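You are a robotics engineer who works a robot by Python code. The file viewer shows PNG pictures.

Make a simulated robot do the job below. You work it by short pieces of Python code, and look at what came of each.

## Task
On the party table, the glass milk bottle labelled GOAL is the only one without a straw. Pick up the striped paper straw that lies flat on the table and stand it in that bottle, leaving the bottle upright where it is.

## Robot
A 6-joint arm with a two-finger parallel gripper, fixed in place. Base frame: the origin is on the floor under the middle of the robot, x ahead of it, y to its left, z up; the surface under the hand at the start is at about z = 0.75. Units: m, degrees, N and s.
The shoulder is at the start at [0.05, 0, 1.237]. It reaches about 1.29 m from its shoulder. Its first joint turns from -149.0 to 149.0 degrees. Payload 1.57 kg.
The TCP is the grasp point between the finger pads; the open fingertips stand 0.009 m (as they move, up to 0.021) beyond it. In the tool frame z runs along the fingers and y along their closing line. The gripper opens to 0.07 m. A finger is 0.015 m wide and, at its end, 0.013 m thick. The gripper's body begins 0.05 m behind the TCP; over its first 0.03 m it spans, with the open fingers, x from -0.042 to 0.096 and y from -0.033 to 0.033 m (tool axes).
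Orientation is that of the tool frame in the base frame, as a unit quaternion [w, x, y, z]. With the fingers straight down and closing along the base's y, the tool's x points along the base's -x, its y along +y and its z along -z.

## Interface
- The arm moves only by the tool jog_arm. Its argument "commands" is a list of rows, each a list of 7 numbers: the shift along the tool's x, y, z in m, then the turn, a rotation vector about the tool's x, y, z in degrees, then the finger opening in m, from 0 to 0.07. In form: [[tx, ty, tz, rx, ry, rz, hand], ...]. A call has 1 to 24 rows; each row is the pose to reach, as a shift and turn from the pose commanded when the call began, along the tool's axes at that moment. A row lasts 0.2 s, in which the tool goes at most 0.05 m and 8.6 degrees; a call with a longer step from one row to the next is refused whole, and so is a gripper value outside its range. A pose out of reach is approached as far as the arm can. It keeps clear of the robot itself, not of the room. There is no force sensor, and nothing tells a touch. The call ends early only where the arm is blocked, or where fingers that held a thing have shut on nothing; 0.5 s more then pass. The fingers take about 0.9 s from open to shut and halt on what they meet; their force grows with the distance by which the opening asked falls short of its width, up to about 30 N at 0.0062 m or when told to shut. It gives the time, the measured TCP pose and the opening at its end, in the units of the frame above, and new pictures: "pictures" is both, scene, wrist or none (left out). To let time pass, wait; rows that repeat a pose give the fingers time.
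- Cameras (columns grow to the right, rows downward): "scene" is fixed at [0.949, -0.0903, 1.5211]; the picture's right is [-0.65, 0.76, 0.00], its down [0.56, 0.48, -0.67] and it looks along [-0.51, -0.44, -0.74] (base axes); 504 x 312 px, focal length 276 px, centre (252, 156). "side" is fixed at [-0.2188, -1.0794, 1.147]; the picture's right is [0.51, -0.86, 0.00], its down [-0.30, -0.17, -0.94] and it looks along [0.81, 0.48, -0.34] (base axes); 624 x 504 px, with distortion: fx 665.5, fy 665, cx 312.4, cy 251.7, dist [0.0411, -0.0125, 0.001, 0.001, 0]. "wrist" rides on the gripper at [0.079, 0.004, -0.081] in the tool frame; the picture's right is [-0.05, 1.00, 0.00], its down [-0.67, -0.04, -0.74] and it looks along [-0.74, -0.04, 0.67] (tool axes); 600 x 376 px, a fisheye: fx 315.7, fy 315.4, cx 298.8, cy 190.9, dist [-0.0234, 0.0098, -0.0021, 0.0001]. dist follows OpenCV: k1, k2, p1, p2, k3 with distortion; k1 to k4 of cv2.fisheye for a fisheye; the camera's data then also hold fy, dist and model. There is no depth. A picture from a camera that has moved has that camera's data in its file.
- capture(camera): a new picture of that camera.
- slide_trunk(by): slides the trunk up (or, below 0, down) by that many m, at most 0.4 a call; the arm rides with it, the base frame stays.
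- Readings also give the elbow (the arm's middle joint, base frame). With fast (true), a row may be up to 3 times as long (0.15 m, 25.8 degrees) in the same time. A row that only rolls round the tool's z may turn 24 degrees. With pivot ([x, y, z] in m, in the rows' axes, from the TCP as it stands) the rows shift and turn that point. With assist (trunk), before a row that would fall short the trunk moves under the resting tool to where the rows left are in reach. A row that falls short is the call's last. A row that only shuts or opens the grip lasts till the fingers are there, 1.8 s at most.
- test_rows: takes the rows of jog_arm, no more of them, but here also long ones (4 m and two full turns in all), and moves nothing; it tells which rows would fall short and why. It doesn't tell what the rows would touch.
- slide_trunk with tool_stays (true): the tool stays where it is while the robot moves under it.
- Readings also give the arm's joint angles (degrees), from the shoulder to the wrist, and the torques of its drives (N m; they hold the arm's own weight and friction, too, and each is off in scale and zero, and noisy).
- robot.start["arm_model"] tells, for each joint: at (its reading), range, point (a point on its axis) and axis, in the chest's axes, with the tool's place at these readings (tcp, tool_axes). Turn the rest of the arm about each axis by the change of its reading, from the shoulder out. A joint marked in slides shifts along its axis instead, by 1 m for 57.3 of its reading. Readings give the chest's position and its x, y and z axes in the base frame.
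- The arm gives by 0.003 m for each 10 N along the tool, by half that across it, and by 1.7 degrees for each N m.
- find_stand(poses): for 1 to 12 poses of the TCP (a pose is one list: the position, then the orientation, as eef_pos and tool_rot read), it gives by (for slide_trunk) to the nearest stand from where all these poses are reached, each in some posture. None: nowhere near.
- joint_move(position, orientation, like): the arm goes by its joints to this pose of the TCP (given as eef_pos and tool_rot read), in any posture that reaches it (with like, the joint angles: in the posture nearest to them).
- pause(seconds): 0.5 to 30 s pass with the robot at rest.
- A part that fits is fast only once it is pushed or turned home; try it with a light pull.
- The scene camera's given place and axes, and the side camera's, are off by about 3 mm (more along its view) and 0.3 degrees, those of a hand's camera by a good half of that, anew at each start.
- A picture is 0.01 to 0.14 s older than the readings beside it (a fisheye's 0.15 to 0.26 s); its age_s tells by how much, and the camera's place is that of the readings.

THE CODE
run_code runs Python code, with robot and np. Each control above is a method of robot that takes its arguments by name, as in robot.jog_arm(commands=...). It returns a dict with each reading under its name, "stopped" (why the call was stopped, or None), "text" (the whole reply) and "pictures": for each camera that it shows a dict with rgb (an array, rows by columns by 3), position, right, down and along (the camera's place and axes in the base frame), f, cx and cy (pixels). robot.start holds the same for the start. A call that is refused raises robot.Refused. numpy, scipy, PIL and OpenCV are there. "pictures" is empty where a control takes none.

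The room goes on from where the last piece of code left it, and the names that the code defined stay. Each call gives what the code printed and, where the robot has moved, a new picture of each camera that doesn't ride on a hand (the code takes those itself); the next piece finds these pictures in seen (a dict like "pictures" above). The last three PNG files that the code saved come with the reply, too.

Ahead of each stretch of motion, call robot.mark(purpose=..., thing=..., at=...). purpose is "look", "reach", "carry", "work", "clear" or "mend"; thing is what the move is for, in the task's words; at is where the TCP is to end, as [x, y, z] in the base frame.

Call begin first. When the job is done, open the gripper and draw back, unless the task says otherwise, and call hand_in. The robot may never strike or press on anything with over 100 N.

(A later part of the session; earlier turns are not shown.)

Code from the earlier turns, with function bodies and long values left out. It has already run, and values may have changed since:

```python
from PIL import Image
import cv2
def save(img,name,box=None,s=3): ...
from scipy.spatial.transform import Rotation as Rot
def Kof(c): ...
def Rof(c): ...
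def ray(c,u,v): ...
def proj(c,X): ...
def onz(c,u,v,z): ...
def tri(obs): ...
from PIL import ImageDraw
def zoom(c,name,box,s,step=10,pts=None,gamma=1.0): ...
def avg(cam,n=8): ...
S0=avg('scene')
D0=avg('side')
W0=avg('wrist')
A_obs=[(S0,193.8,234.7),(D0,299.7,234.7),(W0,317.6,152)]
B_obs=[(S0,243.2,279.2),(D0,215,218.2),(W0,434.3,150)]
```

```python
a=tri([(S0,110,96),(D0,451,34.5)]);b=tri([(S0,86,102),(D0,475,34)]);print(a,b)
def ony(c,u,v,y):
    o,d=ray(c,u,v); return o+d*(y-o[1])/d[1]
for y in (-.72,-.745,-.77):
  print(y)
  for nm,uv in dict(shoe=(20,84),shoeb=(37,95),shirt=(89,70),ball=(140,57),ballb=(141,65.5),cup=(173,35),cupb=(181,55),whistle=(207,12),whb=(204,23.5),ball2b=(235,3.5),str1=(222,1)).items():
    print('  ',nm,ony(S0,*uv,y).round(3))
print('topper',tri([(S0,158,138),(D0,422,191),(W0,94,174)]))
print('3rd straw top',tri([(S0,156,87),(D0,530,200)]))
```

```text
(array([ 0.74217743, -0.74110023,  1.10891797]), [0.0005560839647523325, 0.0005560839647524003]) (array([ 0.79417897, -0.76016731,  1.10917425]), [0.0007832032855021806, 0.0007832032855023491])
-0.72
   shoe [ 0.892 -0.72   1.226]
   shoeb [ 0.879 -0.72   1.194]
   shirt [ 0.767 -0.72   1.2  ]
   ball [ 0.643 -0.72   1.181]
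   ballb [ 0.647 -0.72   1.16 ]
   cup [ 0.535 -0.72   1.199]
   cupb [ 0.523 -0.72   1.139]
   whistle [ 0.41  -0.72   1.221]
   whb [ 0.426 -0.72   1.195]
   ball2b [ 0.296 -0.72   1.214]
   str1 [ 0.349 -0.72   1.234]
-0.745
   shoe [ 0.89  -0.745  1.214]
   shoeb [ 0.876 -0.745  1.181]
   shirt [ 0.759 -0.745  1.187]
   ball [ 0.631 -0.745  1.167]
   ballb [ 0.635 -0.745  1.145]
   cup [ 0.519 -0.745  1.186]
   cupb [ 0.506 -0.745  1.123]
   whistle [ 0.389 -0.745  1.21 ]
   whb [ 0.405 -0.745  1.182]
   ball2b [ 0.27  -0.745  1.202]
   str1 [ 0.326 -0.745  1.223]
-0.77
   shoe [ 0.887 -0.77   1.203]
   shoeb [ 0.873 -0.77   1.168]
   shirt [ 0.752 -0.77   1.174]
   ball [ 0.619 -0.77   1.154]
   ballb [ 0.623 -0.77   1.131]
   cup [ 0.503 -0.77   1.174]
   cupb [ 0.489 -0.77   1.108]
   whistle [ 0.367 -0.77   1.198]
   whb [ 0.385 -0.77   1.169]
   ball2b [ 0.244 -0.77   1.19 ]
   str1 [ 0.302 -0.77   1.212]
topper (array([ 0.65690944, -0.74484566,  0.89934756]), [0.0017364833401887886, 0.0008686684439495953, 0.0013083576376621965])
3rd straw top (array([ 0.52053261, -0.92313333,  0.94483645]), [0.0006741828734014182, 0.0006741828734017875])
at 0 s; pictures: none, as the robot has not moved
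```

```python
for uv in [(416,136),(420,120),(426,89),(433,52),(397.5,204),(392,220)]: print('edge',onz(W0,*uv,.75).round(4))
for uv in [(238,221),(255,213),(272,206)]: print('edge side',onz(D0,*uv,.75).round(4))
# arm dims in arm's vertical plane
ax=np.array([.6925,-.7214,0]);nn=np.array([.7214,.6925,0]);wc=np.array([.5203,-.49,1.2373])
for nm,uv in dict(post=(306,9),postb=(304,33),wtop=(243,26),rod=(400,11),collar=(345,21),collar2=(400,17)).items():
    o,d=ray(S0,*uv);X=o+d*((wc-o)@nn)/(d@nn);print(nm,round((X-wc)@ax,3),round(X[2]-wc[2],3))
def q2R(q): return Rot.from_quat([q[1],q[2],q[3],q[0]])
def R2q(R): q=R.as_quat(); return [q[3],q[0],q[1],q[2]]
def mk(x,z):
    x=np.array(x,float);z=np.array(z,float);z/=np.linalg.norm(z);x=x-z*(x@z);x/=np.linalg.norm(x);return Rot.from_matrix(np.c_[x,np.cross(z,x),z])
def rows(p0,R0,L):
    return [[*map(float,R0.inv().apply(np.array(p)-p0)),*map(float,(R0.inv()*R).as_rotvec(degrees=True)),float(h)] for p,R,h in L]
p0=np.array(robot.start['eef_pos']);R0=q2R(robot.start['tool_rot'])
Rg=mk([0,-1,0],[0,0,-1])
pg=np.array([.772,-.289,.763])
print(robot.test_rows(commands=rows(p0,R0,[(pg+[0,0,.07],Rg,.03),(pg,Rg,.03)]))['text'])
psi=np.radians(-20)
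Ri=mk([0,0,-1],[np.cos(psi),np.sin(psi),0])
M=np.array([.35,-.9345,.886])
pi=np.array([M[0],M[1],1.08])-Ri.apply([0,0,.01])
print(robot.test_rows(commands=rows(p0,R0,[(pg+[0,0,.07],Rg,.03),(pg,Rg,.03),(pg+[0,0,.15],Rg,.03),([.48,-.6,1.07],Ri,.03),(pi,Ri,.03),(pi-[0,0,.14],Ri,.03)]))['text'])
print(robot.find_stand(poses=[[*pg,*R2q(Rg)]])['text'])
print(robot.find_stand(poses=[[*pi,*R2q(Ri)]])['text'])
```

```text
edge [ 0.7461 -0.3137  0.75  ]
edge [ 0.7144 -0.3131  0.75  ]
edge [ 0.6585 -0.314   0.75  ]
edge [ 0.5989 -0.3137  0.75  ]
edge [ 0.9167 -0.3153  0.75  ]
edge [ 0.9695 -0.3172  0.75  ]
edge side [ 0.7902 -0.3137  0.75  ]
edge side [ 0.8521 -0.3111  0.75  ]
edge side [ 0.9127 -0.3125  0.75  ]
post -0.132 0.073
postb -0.135 0.024
wtop -0.005 0.042
rod -0.329 0.065
collar -0.218 0.047
collar2 -0.333 0.053
would fall short: row 1, 2 (row 1: the arm can't take that pose from this posture; short by 0.388 m and 90.0 degrees; no clear posture reaches the last pose from here; with assist the robot looks for a place from which the rows are in reach)
would fall short: row 1, 2, 3, 4, 5, 6 (row 1: the arm can't take that pose from this posture; short by 0.388 m and 90.0 degrees; no clear posture reaches the last pose from here; with assist the robot looks for a place from which the rows are in reach)
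by: None
by: None
at 0 s; pictures: scene, side
```

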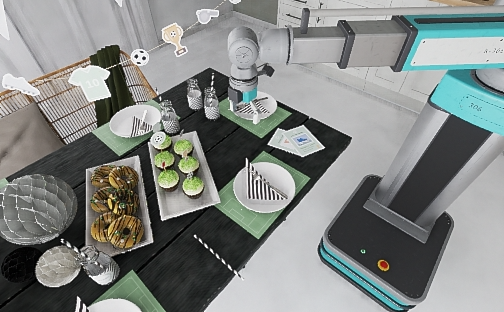

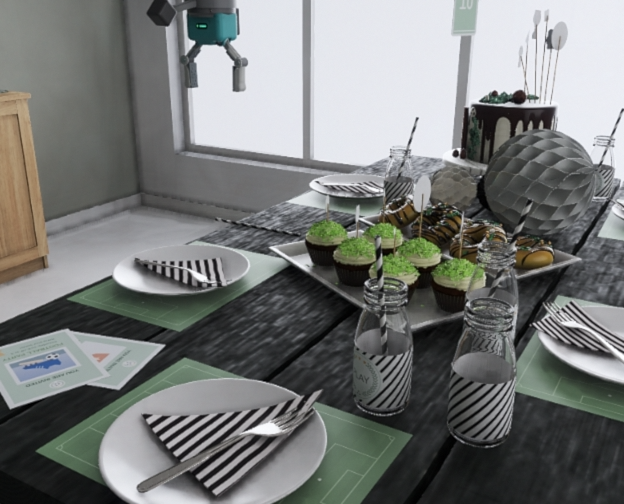

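```python
def T(L,p=None,R=None):
    return robot.test_rows(commands=rows(p0 if p is None else p,R0 if R is None else R,L))['text']
print('same z',T([([.772,-.291,p0[2]],Rg,.03)]))
print('same z other yaw',T([([.772,-.291,p0[2]],mk([0,1,0],[0,0,-1]),.03)]))
for dz in (-.005,-.01,-.02,-.03,-.04,-.05,-.07,-.1,-.2,.01,.03,.05,.07,.1): print(dz,T([(p0+[0,0,dz],R0,.07)]))
print('horiz',T([([pi[0],pi[1],1.2373],Ri,.03)]))
for z in (1.05,1.0,.95,.9,.85,.8,.77,.763,.75): print(z,robot.find_stand(poses=[[.772,-.291,z,*R2q(Rg)]])['text'])
for z in (1.237,1.137,1.087,1.08,1.037,.94): print(z,robot.find_stand(poses=[[pi[0],pi[1],z,*R2q(Ri)]])['text'])
```

```text
same z every row is in reach
same z other yaw every row is in reach
-0.005 would fall short: row 1 (row 1: the arm can't take that pose from this posture; short by 0.005 m and 0.0 degrees; no clear posture reaches the last pose from here; with assist the robot looks for a place from which the rows are in reach)
-0.01 would fall short: row 1 (row 1: the arm can't take that pose from this posture; short by 0.01 m and 0.0 degrees; no clear posture reaches the last pose from here; with assist the robot looks for a place from which the rows are in reach)
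-0.02 would fall short: row 1 (row 1: the arm can't take that pose from this posture; short by 0.02 m and 0.0 degrees; no clear posture reaches the last pose from here; with assist the robot looks for a place from which the rows are in reach)
-0.03 would fall short: row 1 (row 1: the arm can't take that pose from this posture; short by 0.03 m and 0.0 degrees; no clear posture reaches the last pose from here; with assist the robot looks for a place from which the rows are in reach)
-0.04 would fall short: row 1 (row 1: the arm can't take that pose from this posture; short by 0.04 m and 0.0 degrees; no clear posture reaches the last pose from here; with assist the robot looks for a place from which the rows are in reach)
-0.05 would fall short: row 1 (row 1: the arm can't take that pose from this posture; short by 0.05 m and 0.0 degrees; the last pose is in reach with the trunk moved by -0.05 m; with assist the robot looks for a place from which the rows are in reach)
-0.07 would fall short: row 1 (row 1: the arm can't take that pose from this posture; short by 0.07 m and 0.0 degrees; no clear posture reaches the last pose from here; with assist the robot looks for a place from which the rows are in reach)
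-0.1 would fall short: row 1 (row 1: the arm can't take that pose from this posture; short by 0.1 m and 0.0 degrees; the last pose is in reach with the trunk moved by -0.1 m; with assist the robot looks for a place from which the rows are in reach)
-0.2 would fall short: row 1 (row 1: the arm can't take that pose from this posture; short by 0.2 m and 0.0 degrees; the last pose is in reach with the trunk moved by -0.2 m; with assist the robot looks for a place from which the rows are in reach)
0.01 would fall short: row 1 (row 1: the arm can't take that pose from this posture; short by 0.01 m and 0.0 degrees; no clear posture reaches the last pose from here; with assist the robot looks for a place from which the rows are in reach)
0.03 would fall short: row 1 (row 1: the arm can't take that pose from this posture; short by 0.03 m and 0.0 degrees; no clear posture reaches the last pose from here; with assist the robot looks for a place from which the rows are in reach)
0.05 would fall short: row 1 (row 1: the arm can't take that pose from this posture; short by 0.05 m and 0.0 degrees; the last pose is in reach with the trunk moved by 0.05 m; with assist the robot looks for a place from which the rows are in reach)
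0.07 would fall short: row 1 (row 1: the arm can't take that pose from this posture; short by 0.07 m and 0.0 degrees; no clear posture reaches the last pose from here; with assist the robot looks for a place from which the rows are in reach)
0.1 would fall short: row 1 (row 1: the arm can't take that pose from this posture; short by 0.1 m and 0.0 degrees; the last pose is in reach with the trunk moved by 0.1 m; with assist the robot looks for a place from which the rows are in reach)
horiz would fall short: row 1 (row 1: the arm can't take that pose from this posture; short by 0.508 m and 91.0 degrees; another posture of the arm reaches the last pose; with assist the robot looks for a place from which the rows are in reach)
1.05 by: 0.0
1.0 by: None
0.95 by: -0.1
0.9 by: None
0.85 by: -0.2
0.8 by: None
0.77 by: None
0.763 by: None
0.75 by: -0.3
1.237 by: 0.0
1.137 by: -0.1
1.087 by: None
1.08 by: None
1.037 by: -0.2
0.94 by: None
at 0 s; pictures: scene, side
```

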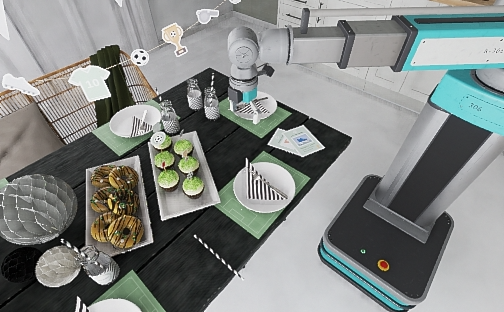

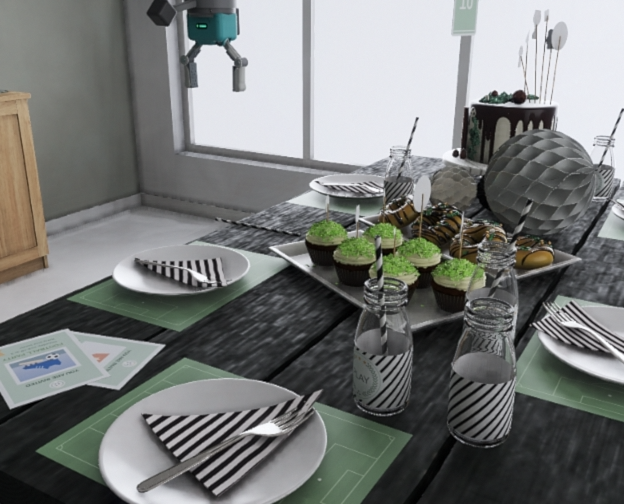

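```python
AM=robot.start['arm_model']
def fk(q,chest):
    R=Rot.identity();t=np.zeros(3)
    for i in range(7):
        d=q[i]-AM['at'][i];a=np.array(AM['axis'][i]);pt=np.array(AM['point'][i])
        if not a.any(): continue
        a=a/np.linalg.norm(a)
        if AM['slides'][i]: Rj=Rot.identity();tj=a*d/57.3
        else: Rj=Rot.from_rotvec(a*d,degrees=True);tj=pt-Rj.apply(pt)
        t=t+R.apply(tj);R=R*Rj
    return R.apply(AM['tcp'])+t+chest, R*Rot.from_matrix(np.array(AM['tool_axes']).T)
print(fk(robot.start['joint angles'],np.array(robot.start['chest position'])))
zoom(S0,'a.png',(135,110,230,225),10)
zoom(D0,'b.png',(290,160,500,320),7)
zoom(W0,'c.png',(20,30,280,210),5.5,step=20)
```

```text
(array([ 0.52064602, -0.49079779,  1.05139998]), Rotation.from_matrix(array([[-9.99999992e-01, -1.24675876e-08,  1.25920583e-04],
                            [-9.84847977e-09,  1.00000000e+00,  2.07996805e-05],
                            [-1.25920584e-04,  2.07996791e-05, -9.99999992e-01]])))
at 0 s; pictures: a.png, b.png, c.png
```

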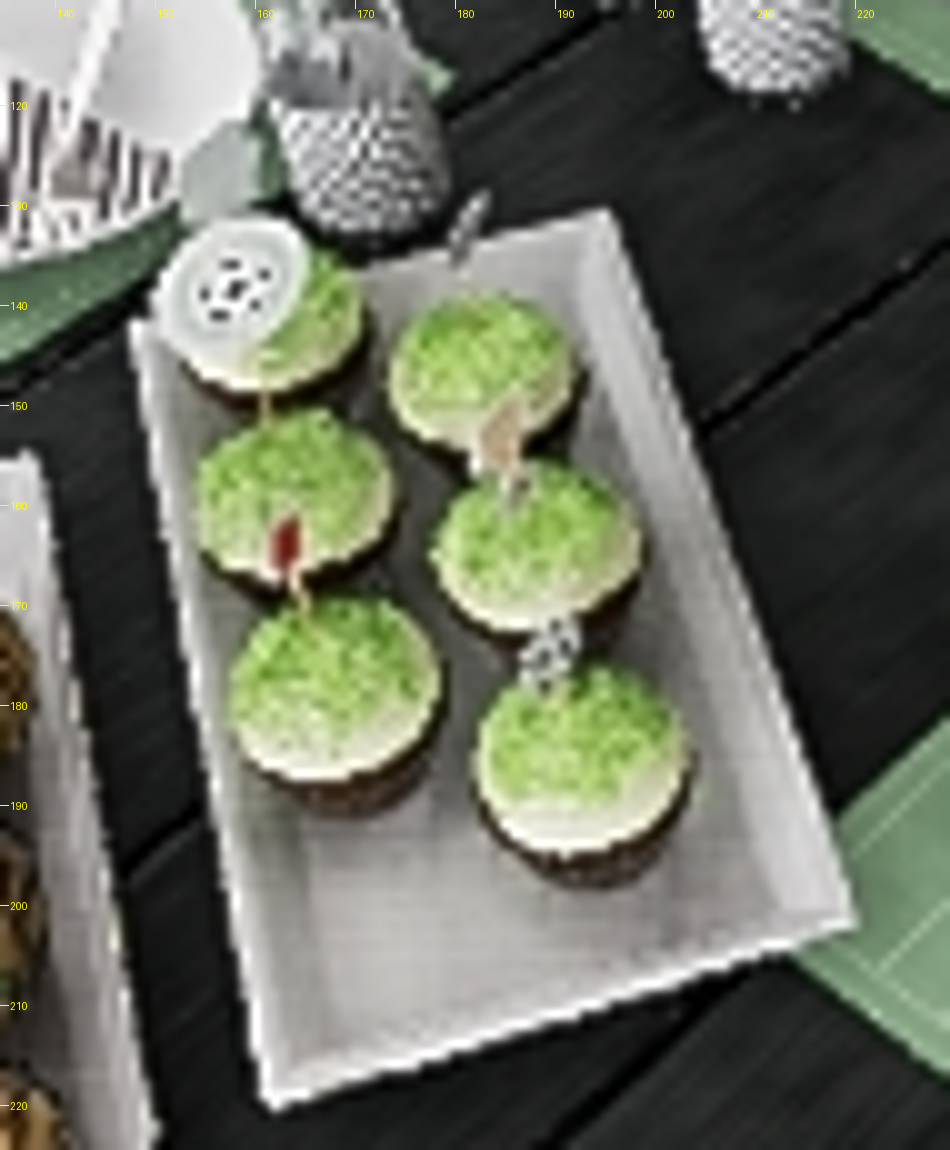

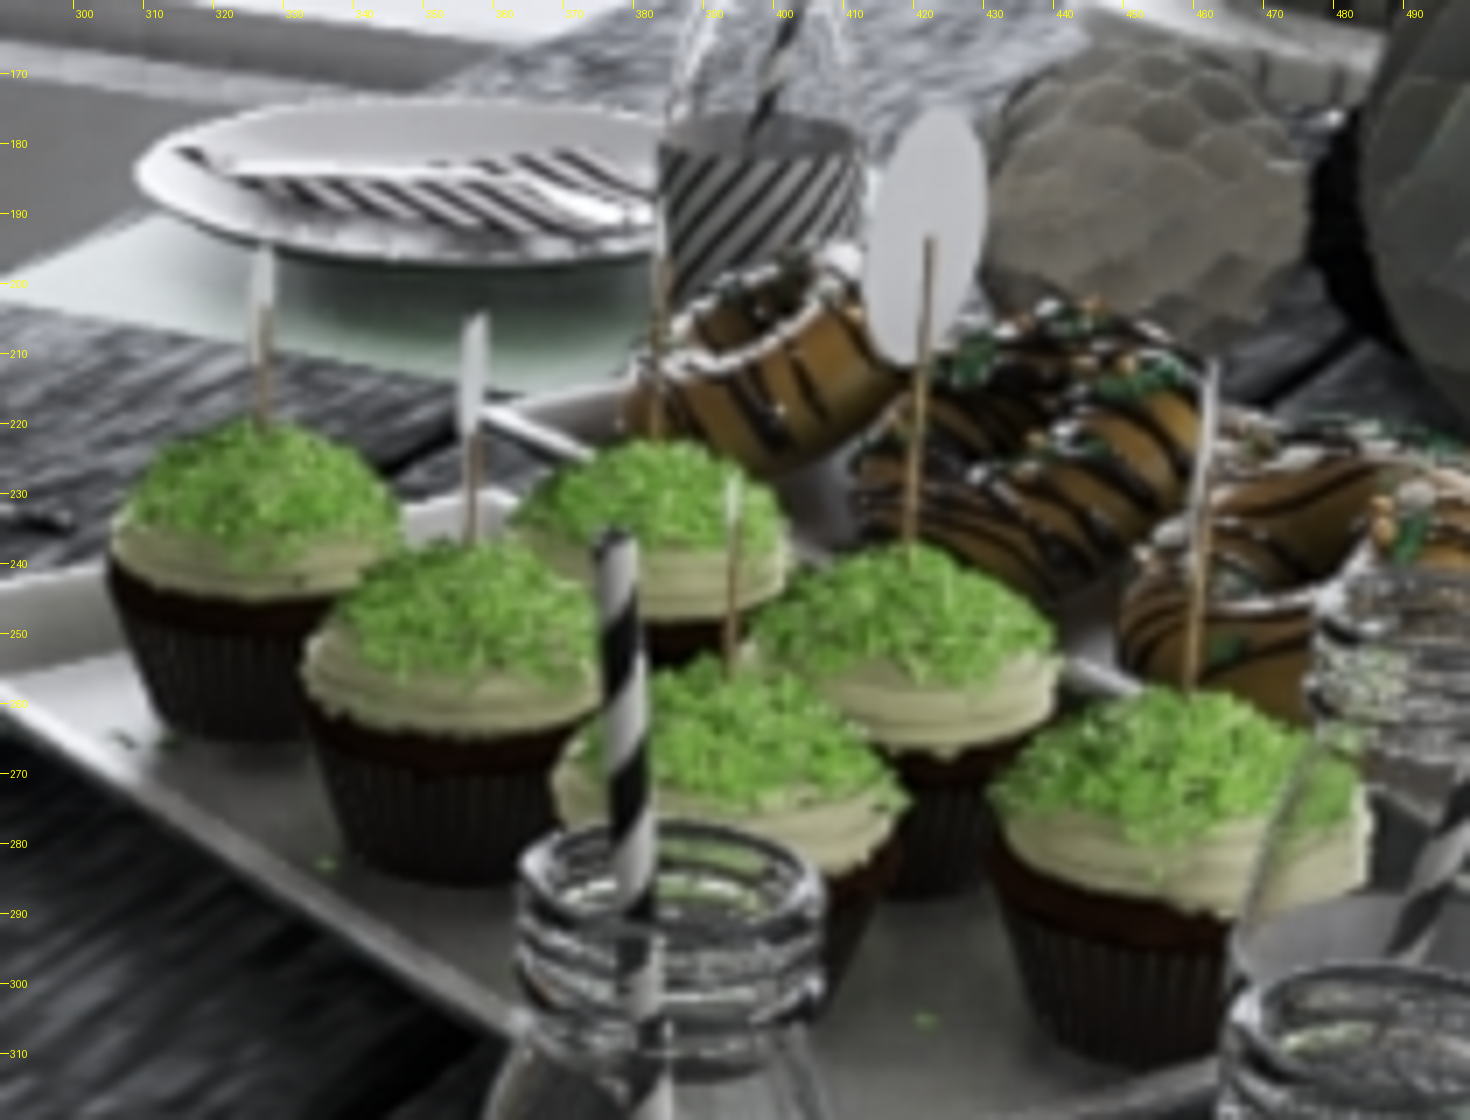

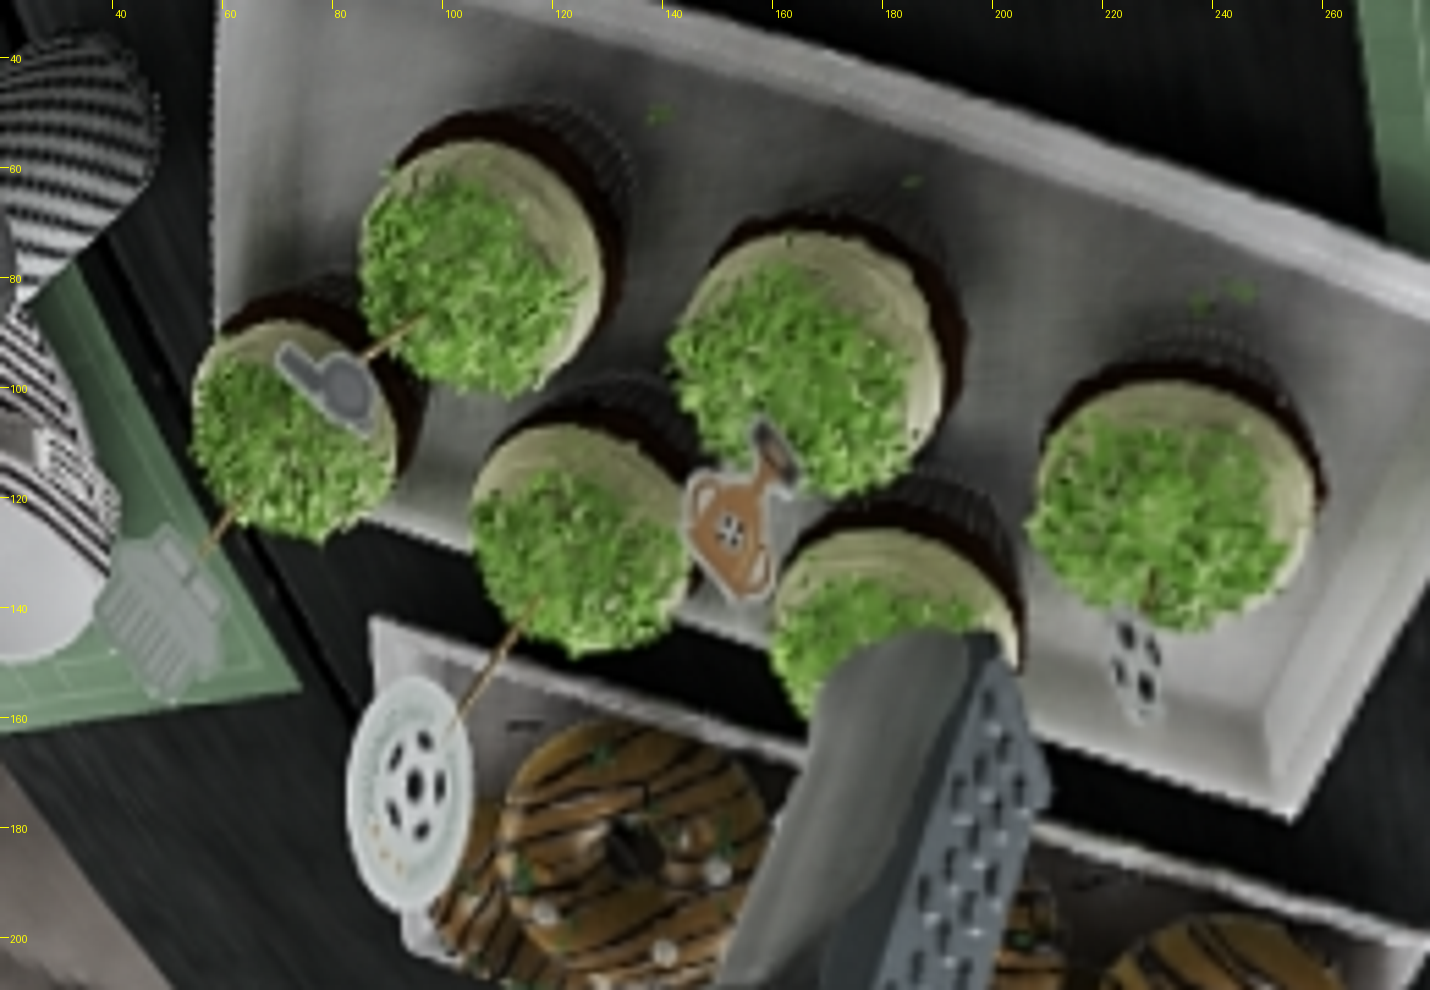

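```python
tops=[tri(o)[0] for o in ([(S0,189.5,175),(D0,327,202),(W0,226,151)],[(S0,184.5,153.5),(D0,357,211),(W0,152,126)],[(S0,181.5,131),(D0,394.5,231),(W0,82,100)],[(S0,156,126),(D0,462,222),(W0,48,142)],[(S0,158,138),(D0,422,193),(W0,95,173)],[(S0,163,164),(D0,384,200)])]
print(np.round(tops,3))
def seg(a,b,r,nm,n=12): return [(np.array(a)+(np.array(b)-np.array(a))*t,r,nm) for t in np.linspace(0,1,n)]
OB=[]
for t in tops: OB+=seg([t[0],t[1],.82],t,.022,'topper',4)+[(np.array([t[0],t[1],.8]),.04,'cupcake')]
OB+=seg([.348,-.831,.77],[.348,-.831,.868],.03,'play')+seg([.335,-.832,.886],[.3197,-.833,.947],.003,'playstraw')
OB+=seg([.516,-.894,.77],[.516,-.894,.868],.03,'b3')+seg([.518,-.908,.886],[.5205,-.923,.945],.003,'b3straw')
OB+=seg([.77,-.75,1.14],[.77,-.75,1.17],.045,'shirt')+[(np.array([.63,-.75,1.165]),.028,'ball')]+seg([.505,-.75,1.14],[.515,-.75,1.19],.03,'cup')+[(np.array([.39,-.75,1.21]),.035,'whistle'),(np.array([.265,-.75,1.22]),.03,'ball2'),(np.array([.14,-.75,1.21]),.05,'unk')]
for c in ([.5,-.42],[.21,-.73]):
    for a in np.arange(0,6.28,.4):
        for r in (.03,.09): OB.append((np.array([c[0]+r*np.cos(a),c[1]+r*np.sin(a),.765]),.025,'plate'))
OP=np.array([o[0] for o in OB]);ORr=np.array([o[1] for o in OB])
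LW=.187
def body(w,R):
    p=w+R.apply([0,0,LW]);B=[]
    for X,r,nm in seg([.017,0,.01],[-.18,0,.01],.003,'straw',30)+seg([0,0,-.04],[0,0,.008],.02,'fing',5)+seg([0,0,-.08],[0,0,-LW],.045,'body',8)+[(np.array([.08,.004,-.083]),.025,'cam')]:
        B.append((p+R.apply(X),r,nm))
    u=w-[.05,0,w[2]];u/=np.linalg.norm(u)
    B+=seg(w,w-u*.4,.045,'arm',15)+seg(w-u*.132+[0,0,.063],w-u*.4+[0,0,.063],.012,'rod',15)
    return B
def clear(w,R):
    B=body(w,R);BP=np.array([b[0] for b in B]);Br=np.array([b[1] for b in B])
    D=np.linalg.norm(BP[:,None]-OP[None],axis=2)-Br[:,None]-ORr[None]
    i,j=np.unravel_index(D.argmin(),D.shape);return round(D[i,j],3),B[i][2],OB[j][2]
def Rj(j1,j5,j6,j7): return fk([j1,0,5,5,j5,j6,j7],np.zeros(3))[1]
def az(w): return np.degrees(np.arctan2(-(w[1]+.0007),w[0]-.0506))
def ss(t): t=np.clip(t,0,1);return t*t*(3-2*t)
def prof(n,a=.2):
    t=(np.arange(n)+.5)/n;v=np.minimum(1,np.minimum(t,1-t)/a);return np.cumsum(v)/v.sum()
psi=-25
zi=np.array([np.cos(np.radians(psi)),np.sin(np.radians(psi)),0])
HW=1.092
wa=np.array([.772,-.291,HW]);wb=np.array([M[0],M[1],HW])-zi*(LW+.01)
def carry(wa,wb,qa,qb,n=24):
    c1=np.array([.50,-.36,wa[2]]);c2=np.array([.27,-.50,wa[2]]);out=[]
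    tt=np.linspace(0,1,400)[:,None];C=(1-tt)**3*wa+3*(1-tt)**2*tt*c1+3*(1-tt)*tt**2*c2+tt**3*wb
    s=np.r_[0,np.cumsum(np.linalg.norm(np.diff(C,axis=0),axis=1))];s/=s[-1]
    for f in prof(n,.13):
        w=np.array([np.interp(f,s,C[:,k]) for k in range(3)])
        g=np.sin(min(f/.85,1)*np.pi/2)
        q=[qa[0]+(qb[0]-qa[0])*g,qa[1]+(qb[1]-qa[1])*g,qa[2]+(qb[2]-qa[2])*g]
        out.append((w,Rj(az(w),*q)))
    return out
qa=[0,-90,-90-az(wa)];qb=[90,-(az(wb)+psi),-90]
print(wb,qa,qb,Rj(az(wa),*qa).as_matrix().round(3),Rj(az(wb),*qb).as_matrix().round(3))
pp=wa-[0,0,LW];Rp=Rg
for w,R in carry(wa,wb,qa,qb):
    p=w+R.apply([0,0,LW]);print(p.round(3),(p+R.apply([-.18,0,.01])).round(3),round(np.linalg.norm(p-pp),3),round(np.degrees((Rp.inv()*R).magnitude()),1),clear(w,R));pp,Rp=p,R
dz=np.array([0,0,1.2373-HW])
print(T([([.772,-.291,p0[2]],Rg,.03)]+[(w+R.apply([0,0,LW])+dz,R,.03) for w,R in carry(wa,wb,qa,qb)][1:]))
```

```text
[[ 0.674 -0.581  0.856]
 [ 0.626 -0.658  0.863]
 [ 0.57  -0.741  0.865]
 [ 0.614 -0.821  0.877]
 [ 0.657 -0.745  0.897]
 [ 0.703 -0.667  0.866]]
[ 0.17145737 -0.8512442   1.092     ] [0, -90, np.float64(-111.92044486809426)] [90, np.float64(-56.91274346837373), -90] [[ 0. -1.  0.]
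 [-1. -0.  0.]
 [-0. -0. -1.]] [[ 0.     0.423  0.906]
 [-0.     0.906 -0.423]
 [-1.    -0.     0.   ]]
[ 0.769 -0.289  0.905] [ 0.771 -0.109  0.898] 0.004 1.5 (np.float64(0.202), 'fing', 'plate')
[ 0.758 -0.285  0.906] [ 0.767 -0.105  0.909] 0.011 4.5 (np.float64(0.197), 'fing', 'plate')
[ 0.742 -0.279  0.909] [ 0.761 -0.101  0.929] 0.017 7.6 (np.float64(0.191), 'fing', 'plate')
[ 0.723 -0.275  0.917] [ 0.754 -0.103  0.958] 0.021 9.7 (np.float64(0.181), 'cam', 'plate')
[ 0.705 -0.277  0.928] [ 0.746 -0.113  0.991] 0.021 9.8 (np.float64(0.165), 'cam', 'plate')
[ 0.687 -0.284  0.942] [ 0.738 -0.133  1.025] 0.024 9.9 (np.float64(0.156), 'cam', 'plate')
[ 0.67  -0.298  0.957] [ 0.727 -0.162  1.06 ] 0.027 9.9 (np.float64(0.152), 'cam', 'plate')
[ 0.651 -0.319  0.974] [ 0.714 -0.2    1.094] 0.032 9.8 (np.float64(0.155), 'cam', 'plate')
[ 0.632 -0.346  0.992] [ 0.696 -0.245  1.127] 0.037 9.6 (np.float64(0.158), 'cam', 'plate')
[ 0.612 -0.379  1.009] [ 0.675 -0.297  1.157] 0.042 9.3 (np.float64(0.162), 'cam', 'plate')
[ 0.589 -0.417  1.025] [ 0.649 -0.353  1.183] 0.047 8.9 (np.float64(0.167), 'cam', 'plate')
[ 0.566 -0.459  1.04 ] [ 0.619 -0.412  1.206] 0.051 8.4 (np.float64(0.173), 'cam', 'plate')
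[ 0.541 -0.504  1.053] [ 0.586 -0.471  1.224] 0.053 7.7 (np.float64(0.179), 'cam', 'plate')
[ 0.515 -0.55   1.064] [ 0.552 -0.529  1.24 ] 0.054 6.9 (np.float64(0.149), 'body', 'cup')
[ 0.489 -0.597  1.074] [ 0.518 -0.585  1.251] 0.055 6.0 (np.float64(0.117), 'fing', 'cup')
[ 0.463 -0.644  1.081] [ 0.485 -0.638  1.26 ] 0.054 5.1 (np.float64(0.075), 'fing', 'cup')
[ 0.439 -0.69   1.087] [ 0.454 -0.689  1.266] 0.053 4.2 (np.float64(0.047), 'straw', 'cup')
[ 0.416 -0.736  1.09 ] [ 0.428 -0.738  1.27 ] 0.051 3.3 (np.float64(0.001), 'straw', 'whistle')
[ 0.396 -0.78   1.092] [ 0.405 -0.783  1.272] 0.049 2.4 (np.float64(-0.001), 'straw', 'whistle')
[ 0.378 -0.824  1.092] [ 0.387 -0.828  1.272] 0.048 1.8 (np.float64(0.038), 'arm', 'unk')
[ 0.361 -0.868  1.092] [ 0.37  -0.872  1.272] 0.047 1.6 (np.float64(0.03), 'arm', 'unk')
[ 0.349 -0.902  1.092] [ 0.359 -0.907  1.272] 0.037 1.1 (np.float64(0.018), 'rod', 'unk')
[ 0.343 -0.923  1.092] [ 0.352 -0.928  1.272] 0.022 0.6 (np.float64(0.005), 'rod', 'unk')
[ 0.341 -0.93   1.092] [ 0.35  -0.934  1.272] 0.007 0.2 (np.float64(0.002), 'rod', 'unk')
every row is in reach
at 0 s; pictures: scene, side
```

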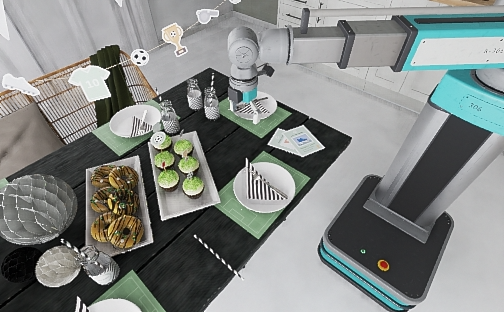

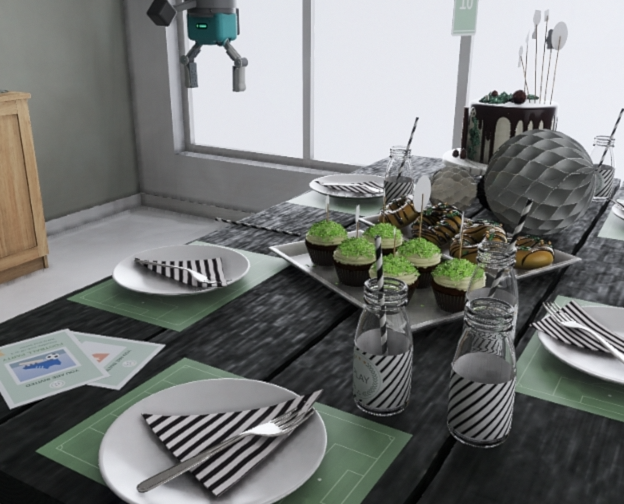

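```python
for u in (244,250,256,262,268): print(u,ony(S0,u,0,-.75).round(3))
def body(w,R):
    p=w+R.apply([0,0,LW]);B=[]
    for X,r,nm in seg([-.02,0,.01],[.177,0,.01],.003,'straw',30)+seg([0,0,-.04],[0,0,.008],.02,'fing',5)+seg([0,0,-.08],[0,0,-LW],.045,'body',8)+[(np.array([.08,.004,-.083]),.025,'cam')]:
        B.append((p+R.apply(X),r,nm))
    u=w-[.05,0,w[2]];u/=np.linalg.norm(u)
    B+=seg(w,w-u*.4,.045,'arm',15)+seg(w-u*.132+[0,0,.063],w-u*.4+[0,0,.063],.012,'rod',15)
    return B
psi=-28;HW=1.085
zi=np.array([np.cos(np.radians(psi)),np.sin(np.radians(psi)),0])
wa=np.array([.772,-.294,HW]);wb=np.array([M[0],M[1],HW])-zi*(LW+.01)
def carry(wa,wb,qa,qb,n=24,c1=(.48,-.37),c2=(.27,-.50),e=1.25,fe=.9):
    c1=np.array([*c1,wa[2]]);c2=np.array([*c2,wa[2]]);out=[]
    tt=np.linspace(0,1,400)[:,None];C=(1-tt)**3*wa+3*(1-tt)**2*tt*c1+3*(1-tt)*tt**2*c2+tt**3*wb
    g=1-(1-np.minimum(tt/fe,1))**e
    Q=np.array(qa)+(np.array(qb)-np.array(qa))*g
    Rs=[Rj(az(w),*q) for w,q in zip(C,Q)];Ps=np.array([w+R.apply([0,0,LW]) for w,R in zip(C,Rs)])
    d=[((np.linalg.norm(Ps[i+1]-Ps[i])/.05)**4+(np.degrees((Rs[i].inv()*Rs[i+1]).magnitude())/8.6)**4)**.25 for i in range(399)]
    s=np.r_[0,np.cumsum(d)];s/=s[-1]
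    for f in prof(n,.15):
        w=np.array([np.interp(f,s,C[:,k]) for k in range(3)]);q=[np.interp(f,s,Q[:,k]) for k in range(3)]
        out.append((w,Rj(az(w),*q)))
    return out
qa=[0,-90,-90-az(wa)];qb=[90,-(az(wb)+psi),-90]
pp=wa-[0,0,LW];Rp=Rg
for w,R in carry(wa,wb,qa,qb):
    p=w+R.apply([0,0,LW]);print(p.round(3),(p+R.apply([.177,0,.01])).round(3),round(np.linalg.norm(p-pp),3),round(np.degrees((Rp.inv()*R).magnitude()),1),clear(w,R));pp,Rp=p,R
for d in (.05,.1,.145): print(clear(w-[0,0,d],R))
```

```text
244 [ 0.222 -0.75   1.199]
250 [ 0.192 -0.75   1.192]
256 [ 0.161 -0.75   1.184]
262 [ 0.129 -0.75   1.176]
268 [ 0.094 -0.75   1.167]
[ 0.768 -0.293  0.898] [ 0.766 -0.47   0.886] 0.005 1.2 (np.float64(0.122), 'straw', 'topper')
[ 0.754 -0.292  0.899] [ 0.748 -0.468  0.879] 0.013 3.7 (np.float64(0.112), 'straw', 'topper')
[ 0.734 -0.29   0.901] [ 0.719 -0.464  0.869] 0.021 6.1 (np.float64(0.1), 'straw', 'cupcake')
[ 0.707 -0.291  0.906] [ 0.681 -0.46   0.857] 0.027 8.7 (np.float64(0.091), 'straw', 'cupcake')
[ 0.682 -0.297  0.914] [ 0.646 -0.458  0.848] 0.027 8.9 (np.float64(0.075), 'straw', 'plate')
[ 0.659 -0.308  0.924] [ 0.614 -0.458  0.842] 0.027 8.9 (np.float64(0.055), 'straw', 'plate')
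[ 0.639 -0.323  0.936] [ 0.586 -0.462  0.838] 0.028 8.9 (np.float64(0.047), 'straw', 'plate')
[ 0.619 -0.344  0.948] [ 0.561 -0.469  0.837] 0.031 8.8 (np.float64(0.045), 'straw', 'plate')
[ 0.601 -0.37   0.962] [ 0.539 -0.48   0.838] 0.034 8.7 (np.float64(0.047), 'straw', 'plate')
[ 0.582 -0.4    0.976] [ 0.52  -0.495  0.84 ] 0.038 8.4 (np.float64(0.049), 'straw', 'plate')
[ 0.564 -0.433  0.989] [ 0.503 -0.514  0.844] 0.041 8.2 (np.float64(0.051), 'straw', 'plate')
[ 0.545 -0.469  1.003] [ 0.488 -0.537  0.849] 0.043 7.8 (np.float64(0.063), 'straw', 'plate')
[ 0.525 -0.508  1.016] [ 0.474 -0.563  0.855] 0.045 7.5 (np.float64(0.079), 'straw', 'plate')
[ 0.505 -0.549  1.028] [ 0.461 -0.592  0.862] 0.047 7.1 (np.float64(0.103), 'straw', 'plate')
[ 0.484 -0.591  1.04 ] [ 0.448 -0.624  0.87 ] 0.048 6.7 (np.float64(0.132), 'straw', 'plate')
[ 0.463 -0.634  1.051] [ 0.436 -0.659  0.878] 0.05 6.3 (np.float64(0.1), 'fing', 'cup')
[ 0.442 -0.679  1.061] [ 0.425 -0.696  0.886] 0.05 5.9 (np.float64(0.069), 'fing', 'cup')
[ 0.421 -0.724  1.071] [ 0.413 -0.736  0.894] 0.051 5.4 (np.float64(0.056), 'fing', 'cup')
[ 0.4   -0.771  1.079] [ 0.401 -0.778  0.902] 0.052 4.8 (np.float64(0.049), 'straw', 'play')
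[ 0.38  -0.819  1.085] [ 0.388 -0.823  0.908] 0.052 3.9 (np.float64(0.024), 'straw', 'play')
[ 0.361 -0.867  1.085] [ 0.37  -0.871  0.908] 0.051 1.8 (np.float64(0.028), 'straw', 'play')
[ 0.35  -0.902  1.085] [ 0.359 -0.906  0.908] 0.037 1.1 (np.float64(0.03), 'rod', 'unk')
[ 0.343 -0.923  1.085] [ 0.352 -0.927  0.908] 0.022 0.6 (np.float64(0.017), 'rod', 'unk')
[ 0.341 -0.93   1.085] [ 0.35  -0.935  0.908] 0.007 0.2 (np.float64(0.013), 'rod', 'unk')
(np.float64(0.046), 'cam', 'playstraw')
(np.float64(0.038), 'body', 'playstraw')
(np.float64(0.029), 'body', 'playstraw')
at 0 s; pictures: none, as the robot has not moved
```

```python
robot.mark(purpose='reach',thing='striped paper straw',at=[.772,-.294,.766])
pt=np.array([.772,-.294,p0[2]])
rv=(R0.inv()*Rg).as_rotvec()
L=[(p0+(pt-p0)*f,R0*Rot.from_rotvec(rv*f),.07-.04*f) for f in prof(15,.25)]
print(T(L))
r=robot.jog_arm(commands=rows(p0,R0,L),pictures='wrist')
print(r['text'])
W1=avg('wrist',4)
zoom(W1,'a.png',(0,0,600,376),2.5,step=50,pts=proj(W1,[[.772,-.471,.7535],[.7717,-.274,.7535],[.7717,-.3135,.75],[.70,-.3135,.75],[.85,-.3135,.75]]))
```

```text
every row is in reach
clock: 3.5
eef_pos: [0.7724, -0.292, 1.0501]
tool_rot: [-0.001, 0.708, -0.706, 0.0]
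opening: 0.029
joint angles: [22.1, 0.0, 8.9, 8.3, 0.1, -89.9, -112.2]
joint torques: [0.3, 0.06, -0.27, -0.26, 0.05, 0.06, 0.05]
elbow: [0.6791, -0.2536, 1.2391]
joints allow a turn about the tool's z of: [280.0, -60.0]
trunk travel left (down, up): [-0.732, 0.238]
chest position: [0.0007, -0.0008, 1.2373]
chest axes: [[1.0, 0.0, -0.0001], [0.0, 1.0, 0.0001], [0.0001, -0.0001, 1.0]]
at 4 s; pictures: scene, side, a.png
```

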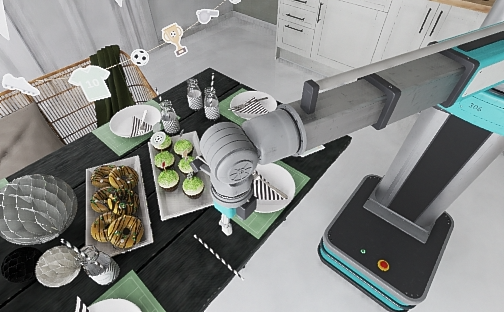

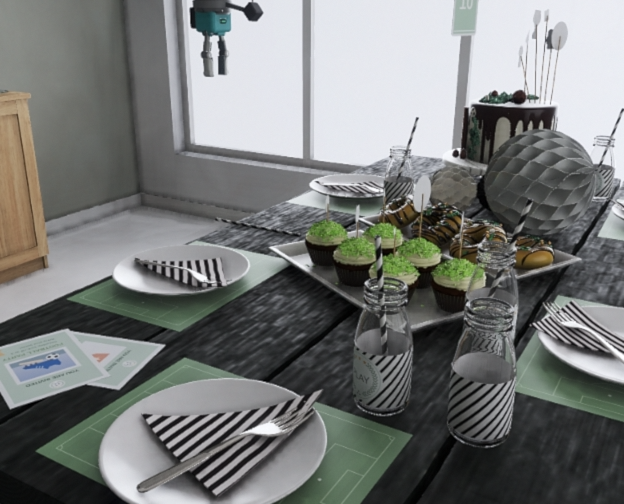

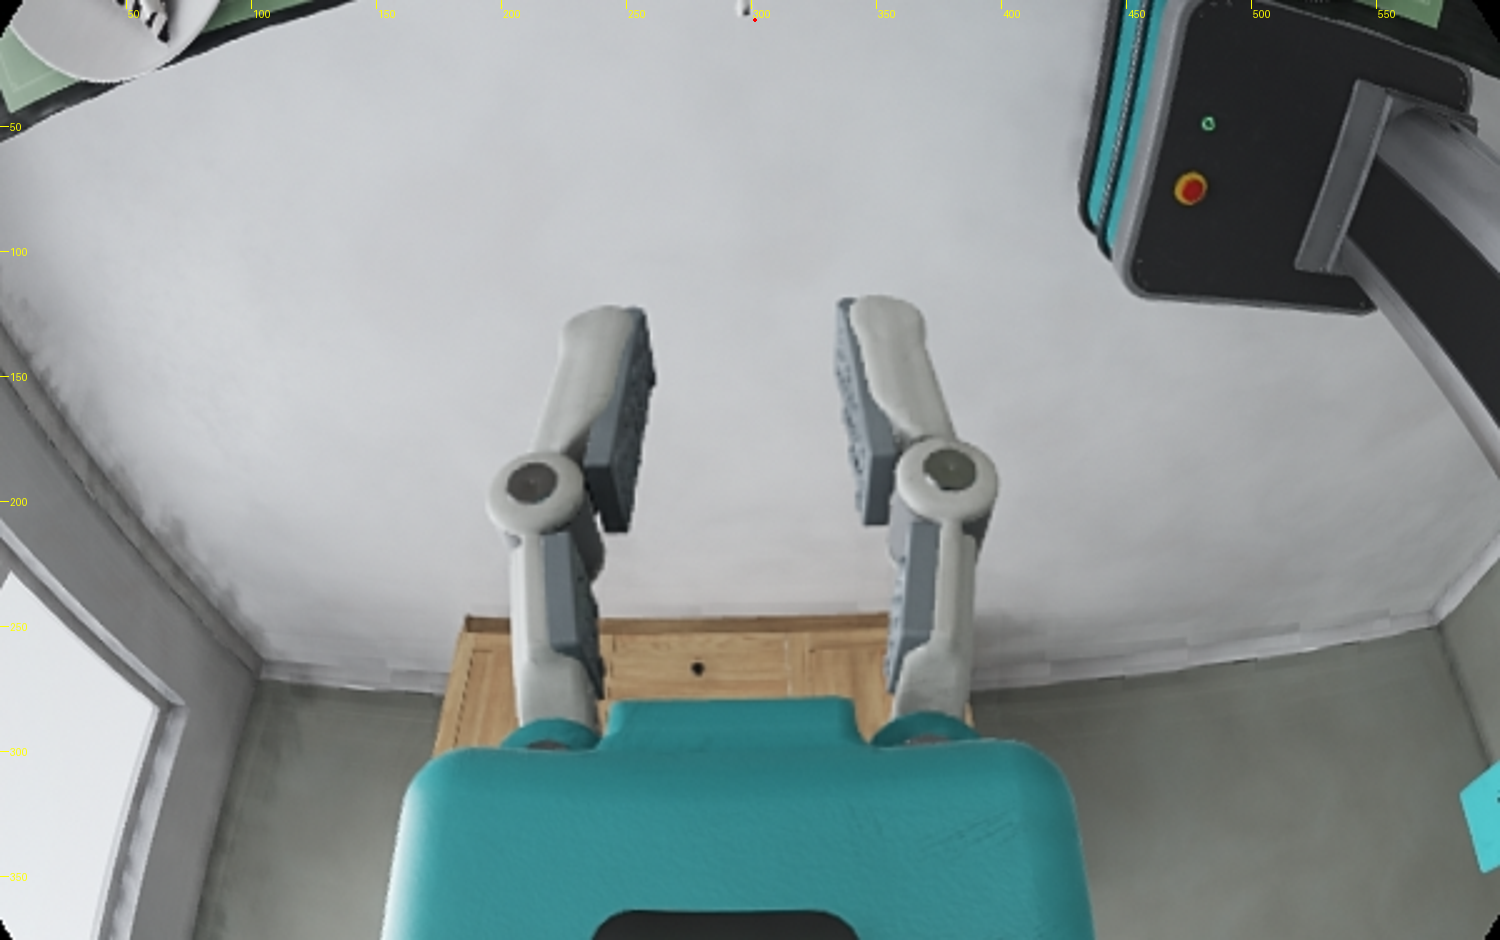

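```python
r=robot.slide_trunk(by=-.25)
print(r['text'])
W2=avg('wrist',4);D2=avg('side',4);S2=avg('scene',4)
p=np.array(r['eef_pos']);R=q2R(r['tool_rot'])
tips=[p+R.apply([a,b,.02]) for a in (-.0075,.0075) for b in (-.0145,.0145)]
zoom(W2,'a.png',(180,0,420,240),5,step=20,pts=proj(W2,[[.7717,-.274,.7535],[.7717,-.3135,.7535],[.74,-.3135,.75],[.80,-.3135,.75]]+tips))
zoom(D2,'b.png',(170,130,320,250),8,pts=proj(D2,tips))
```

```text
clock: 6.7
eef_pos: [0.7717, -0.2915, 0.799]
tool_rot: [-0.001, 0.708, -0.706, 0.001]
opening: 0.029
joint angles: [22.1, 0.0, 8.9, 8.3, 0.1, -89.9, -112.2]
joint torques: [-0.31, 0.07, 0.21, 0.18, -0.04, 0.01, 0.01]
elbow: [0.6783, -0.2558, 0.9865]
trunk travel left (down, up): [-0.482, 0.488]
chest position: [0.0001, 0.0003, 0.9865]
chest axes: [[1.0, 0.0, -0.0001], [0.0, 1.0, 0.0], [0.0001, 0.0, 1.0]]
at 7 s; pictures: scene, side, a.png, b.png
```

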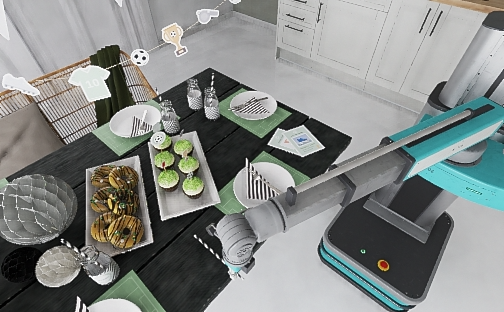

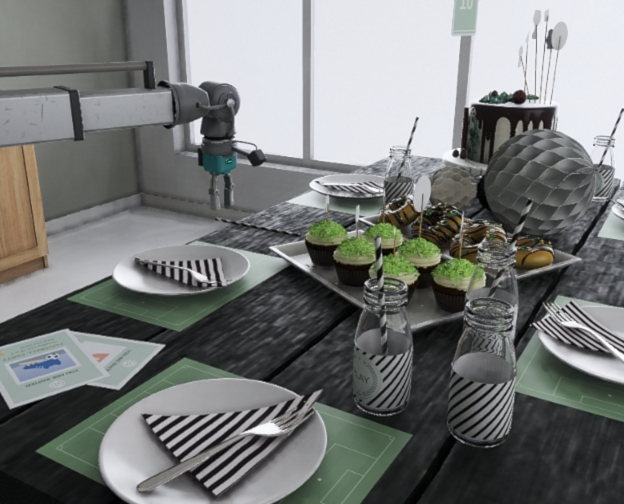

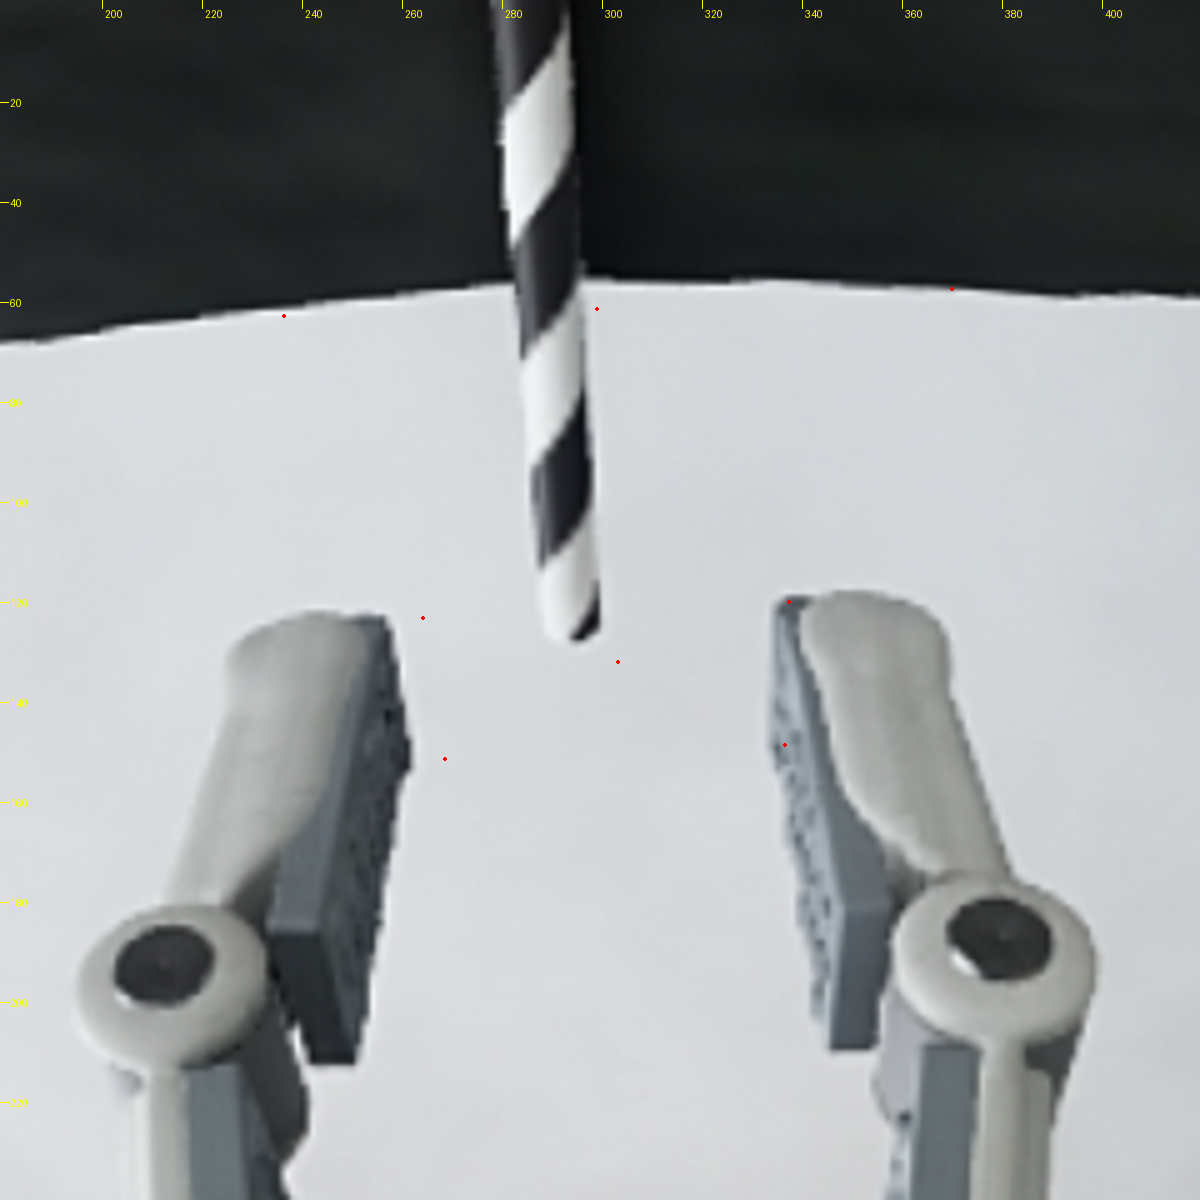

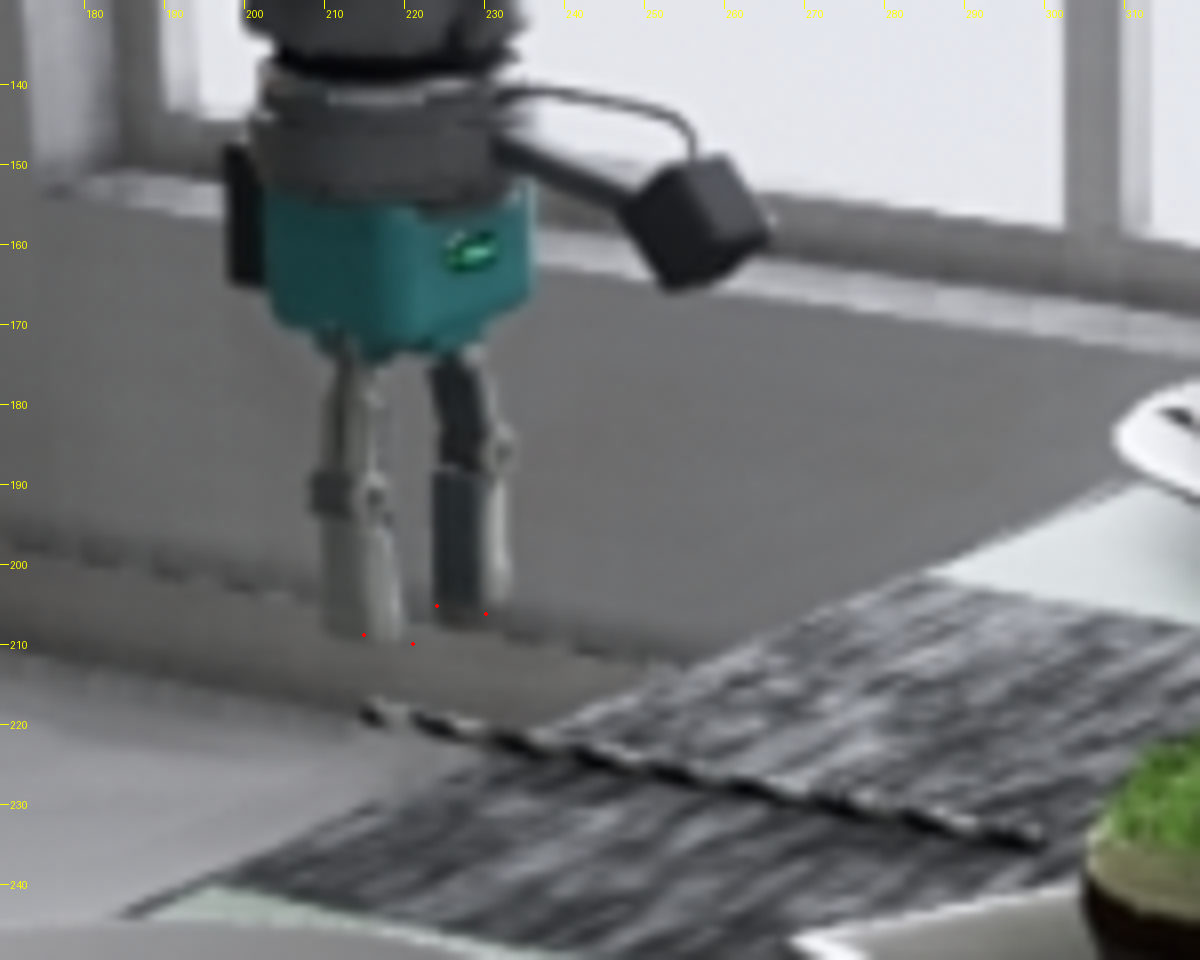

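```python
r=robot.slide_trunk(by=-.034)
print(r['eef_pos'],r['stopped'])
r=robot.jog_arm(commands=[[0,-.0027,0,0,0,0,.016],[0,-.0027,0,0,0,0,.002],[0,-.0027,0,0,0,0,.002]])
print(r['text'])
W3=avg('wrist',4);D3=avg('side',4)
zoom(W3,'a.png',(180,0,420,240),5,step=20)
zoom(D3,'b.png',(170,130,320,250),8)
```

```text
[0.7728, -0.2924, 0.7667] None
clock: 9.0
eef_pos: [0.7743, -0.2922, 0.7677]
tool_rot: [-0.001, 0.708, -0.706, 0.0]
opening: 0.0061
joint angles: [22.0, 0.0, 8.9, 8.3, 0.1, -89.9, -112.1]
joint torques: [-0.03, 0.06, -0.09, -0.15, -0.02, 0.02, 0.0]
elbow: [0.683, -0.2557, 0.9529]
joints allow a turn about the tool's z of: [280.0, -60.0]
trunk travel left (down, up): [-0.448, 0.522]
chest position: [-0.0004, -0.0006, 0.9535]
chest axes: [[1.0, 0.0, -0.0001], [0.0, 1.0, 0.0], [0.0001, 0.0, 1.0]]
at 9 s; pictures: scene, side, a.png, b.png
```

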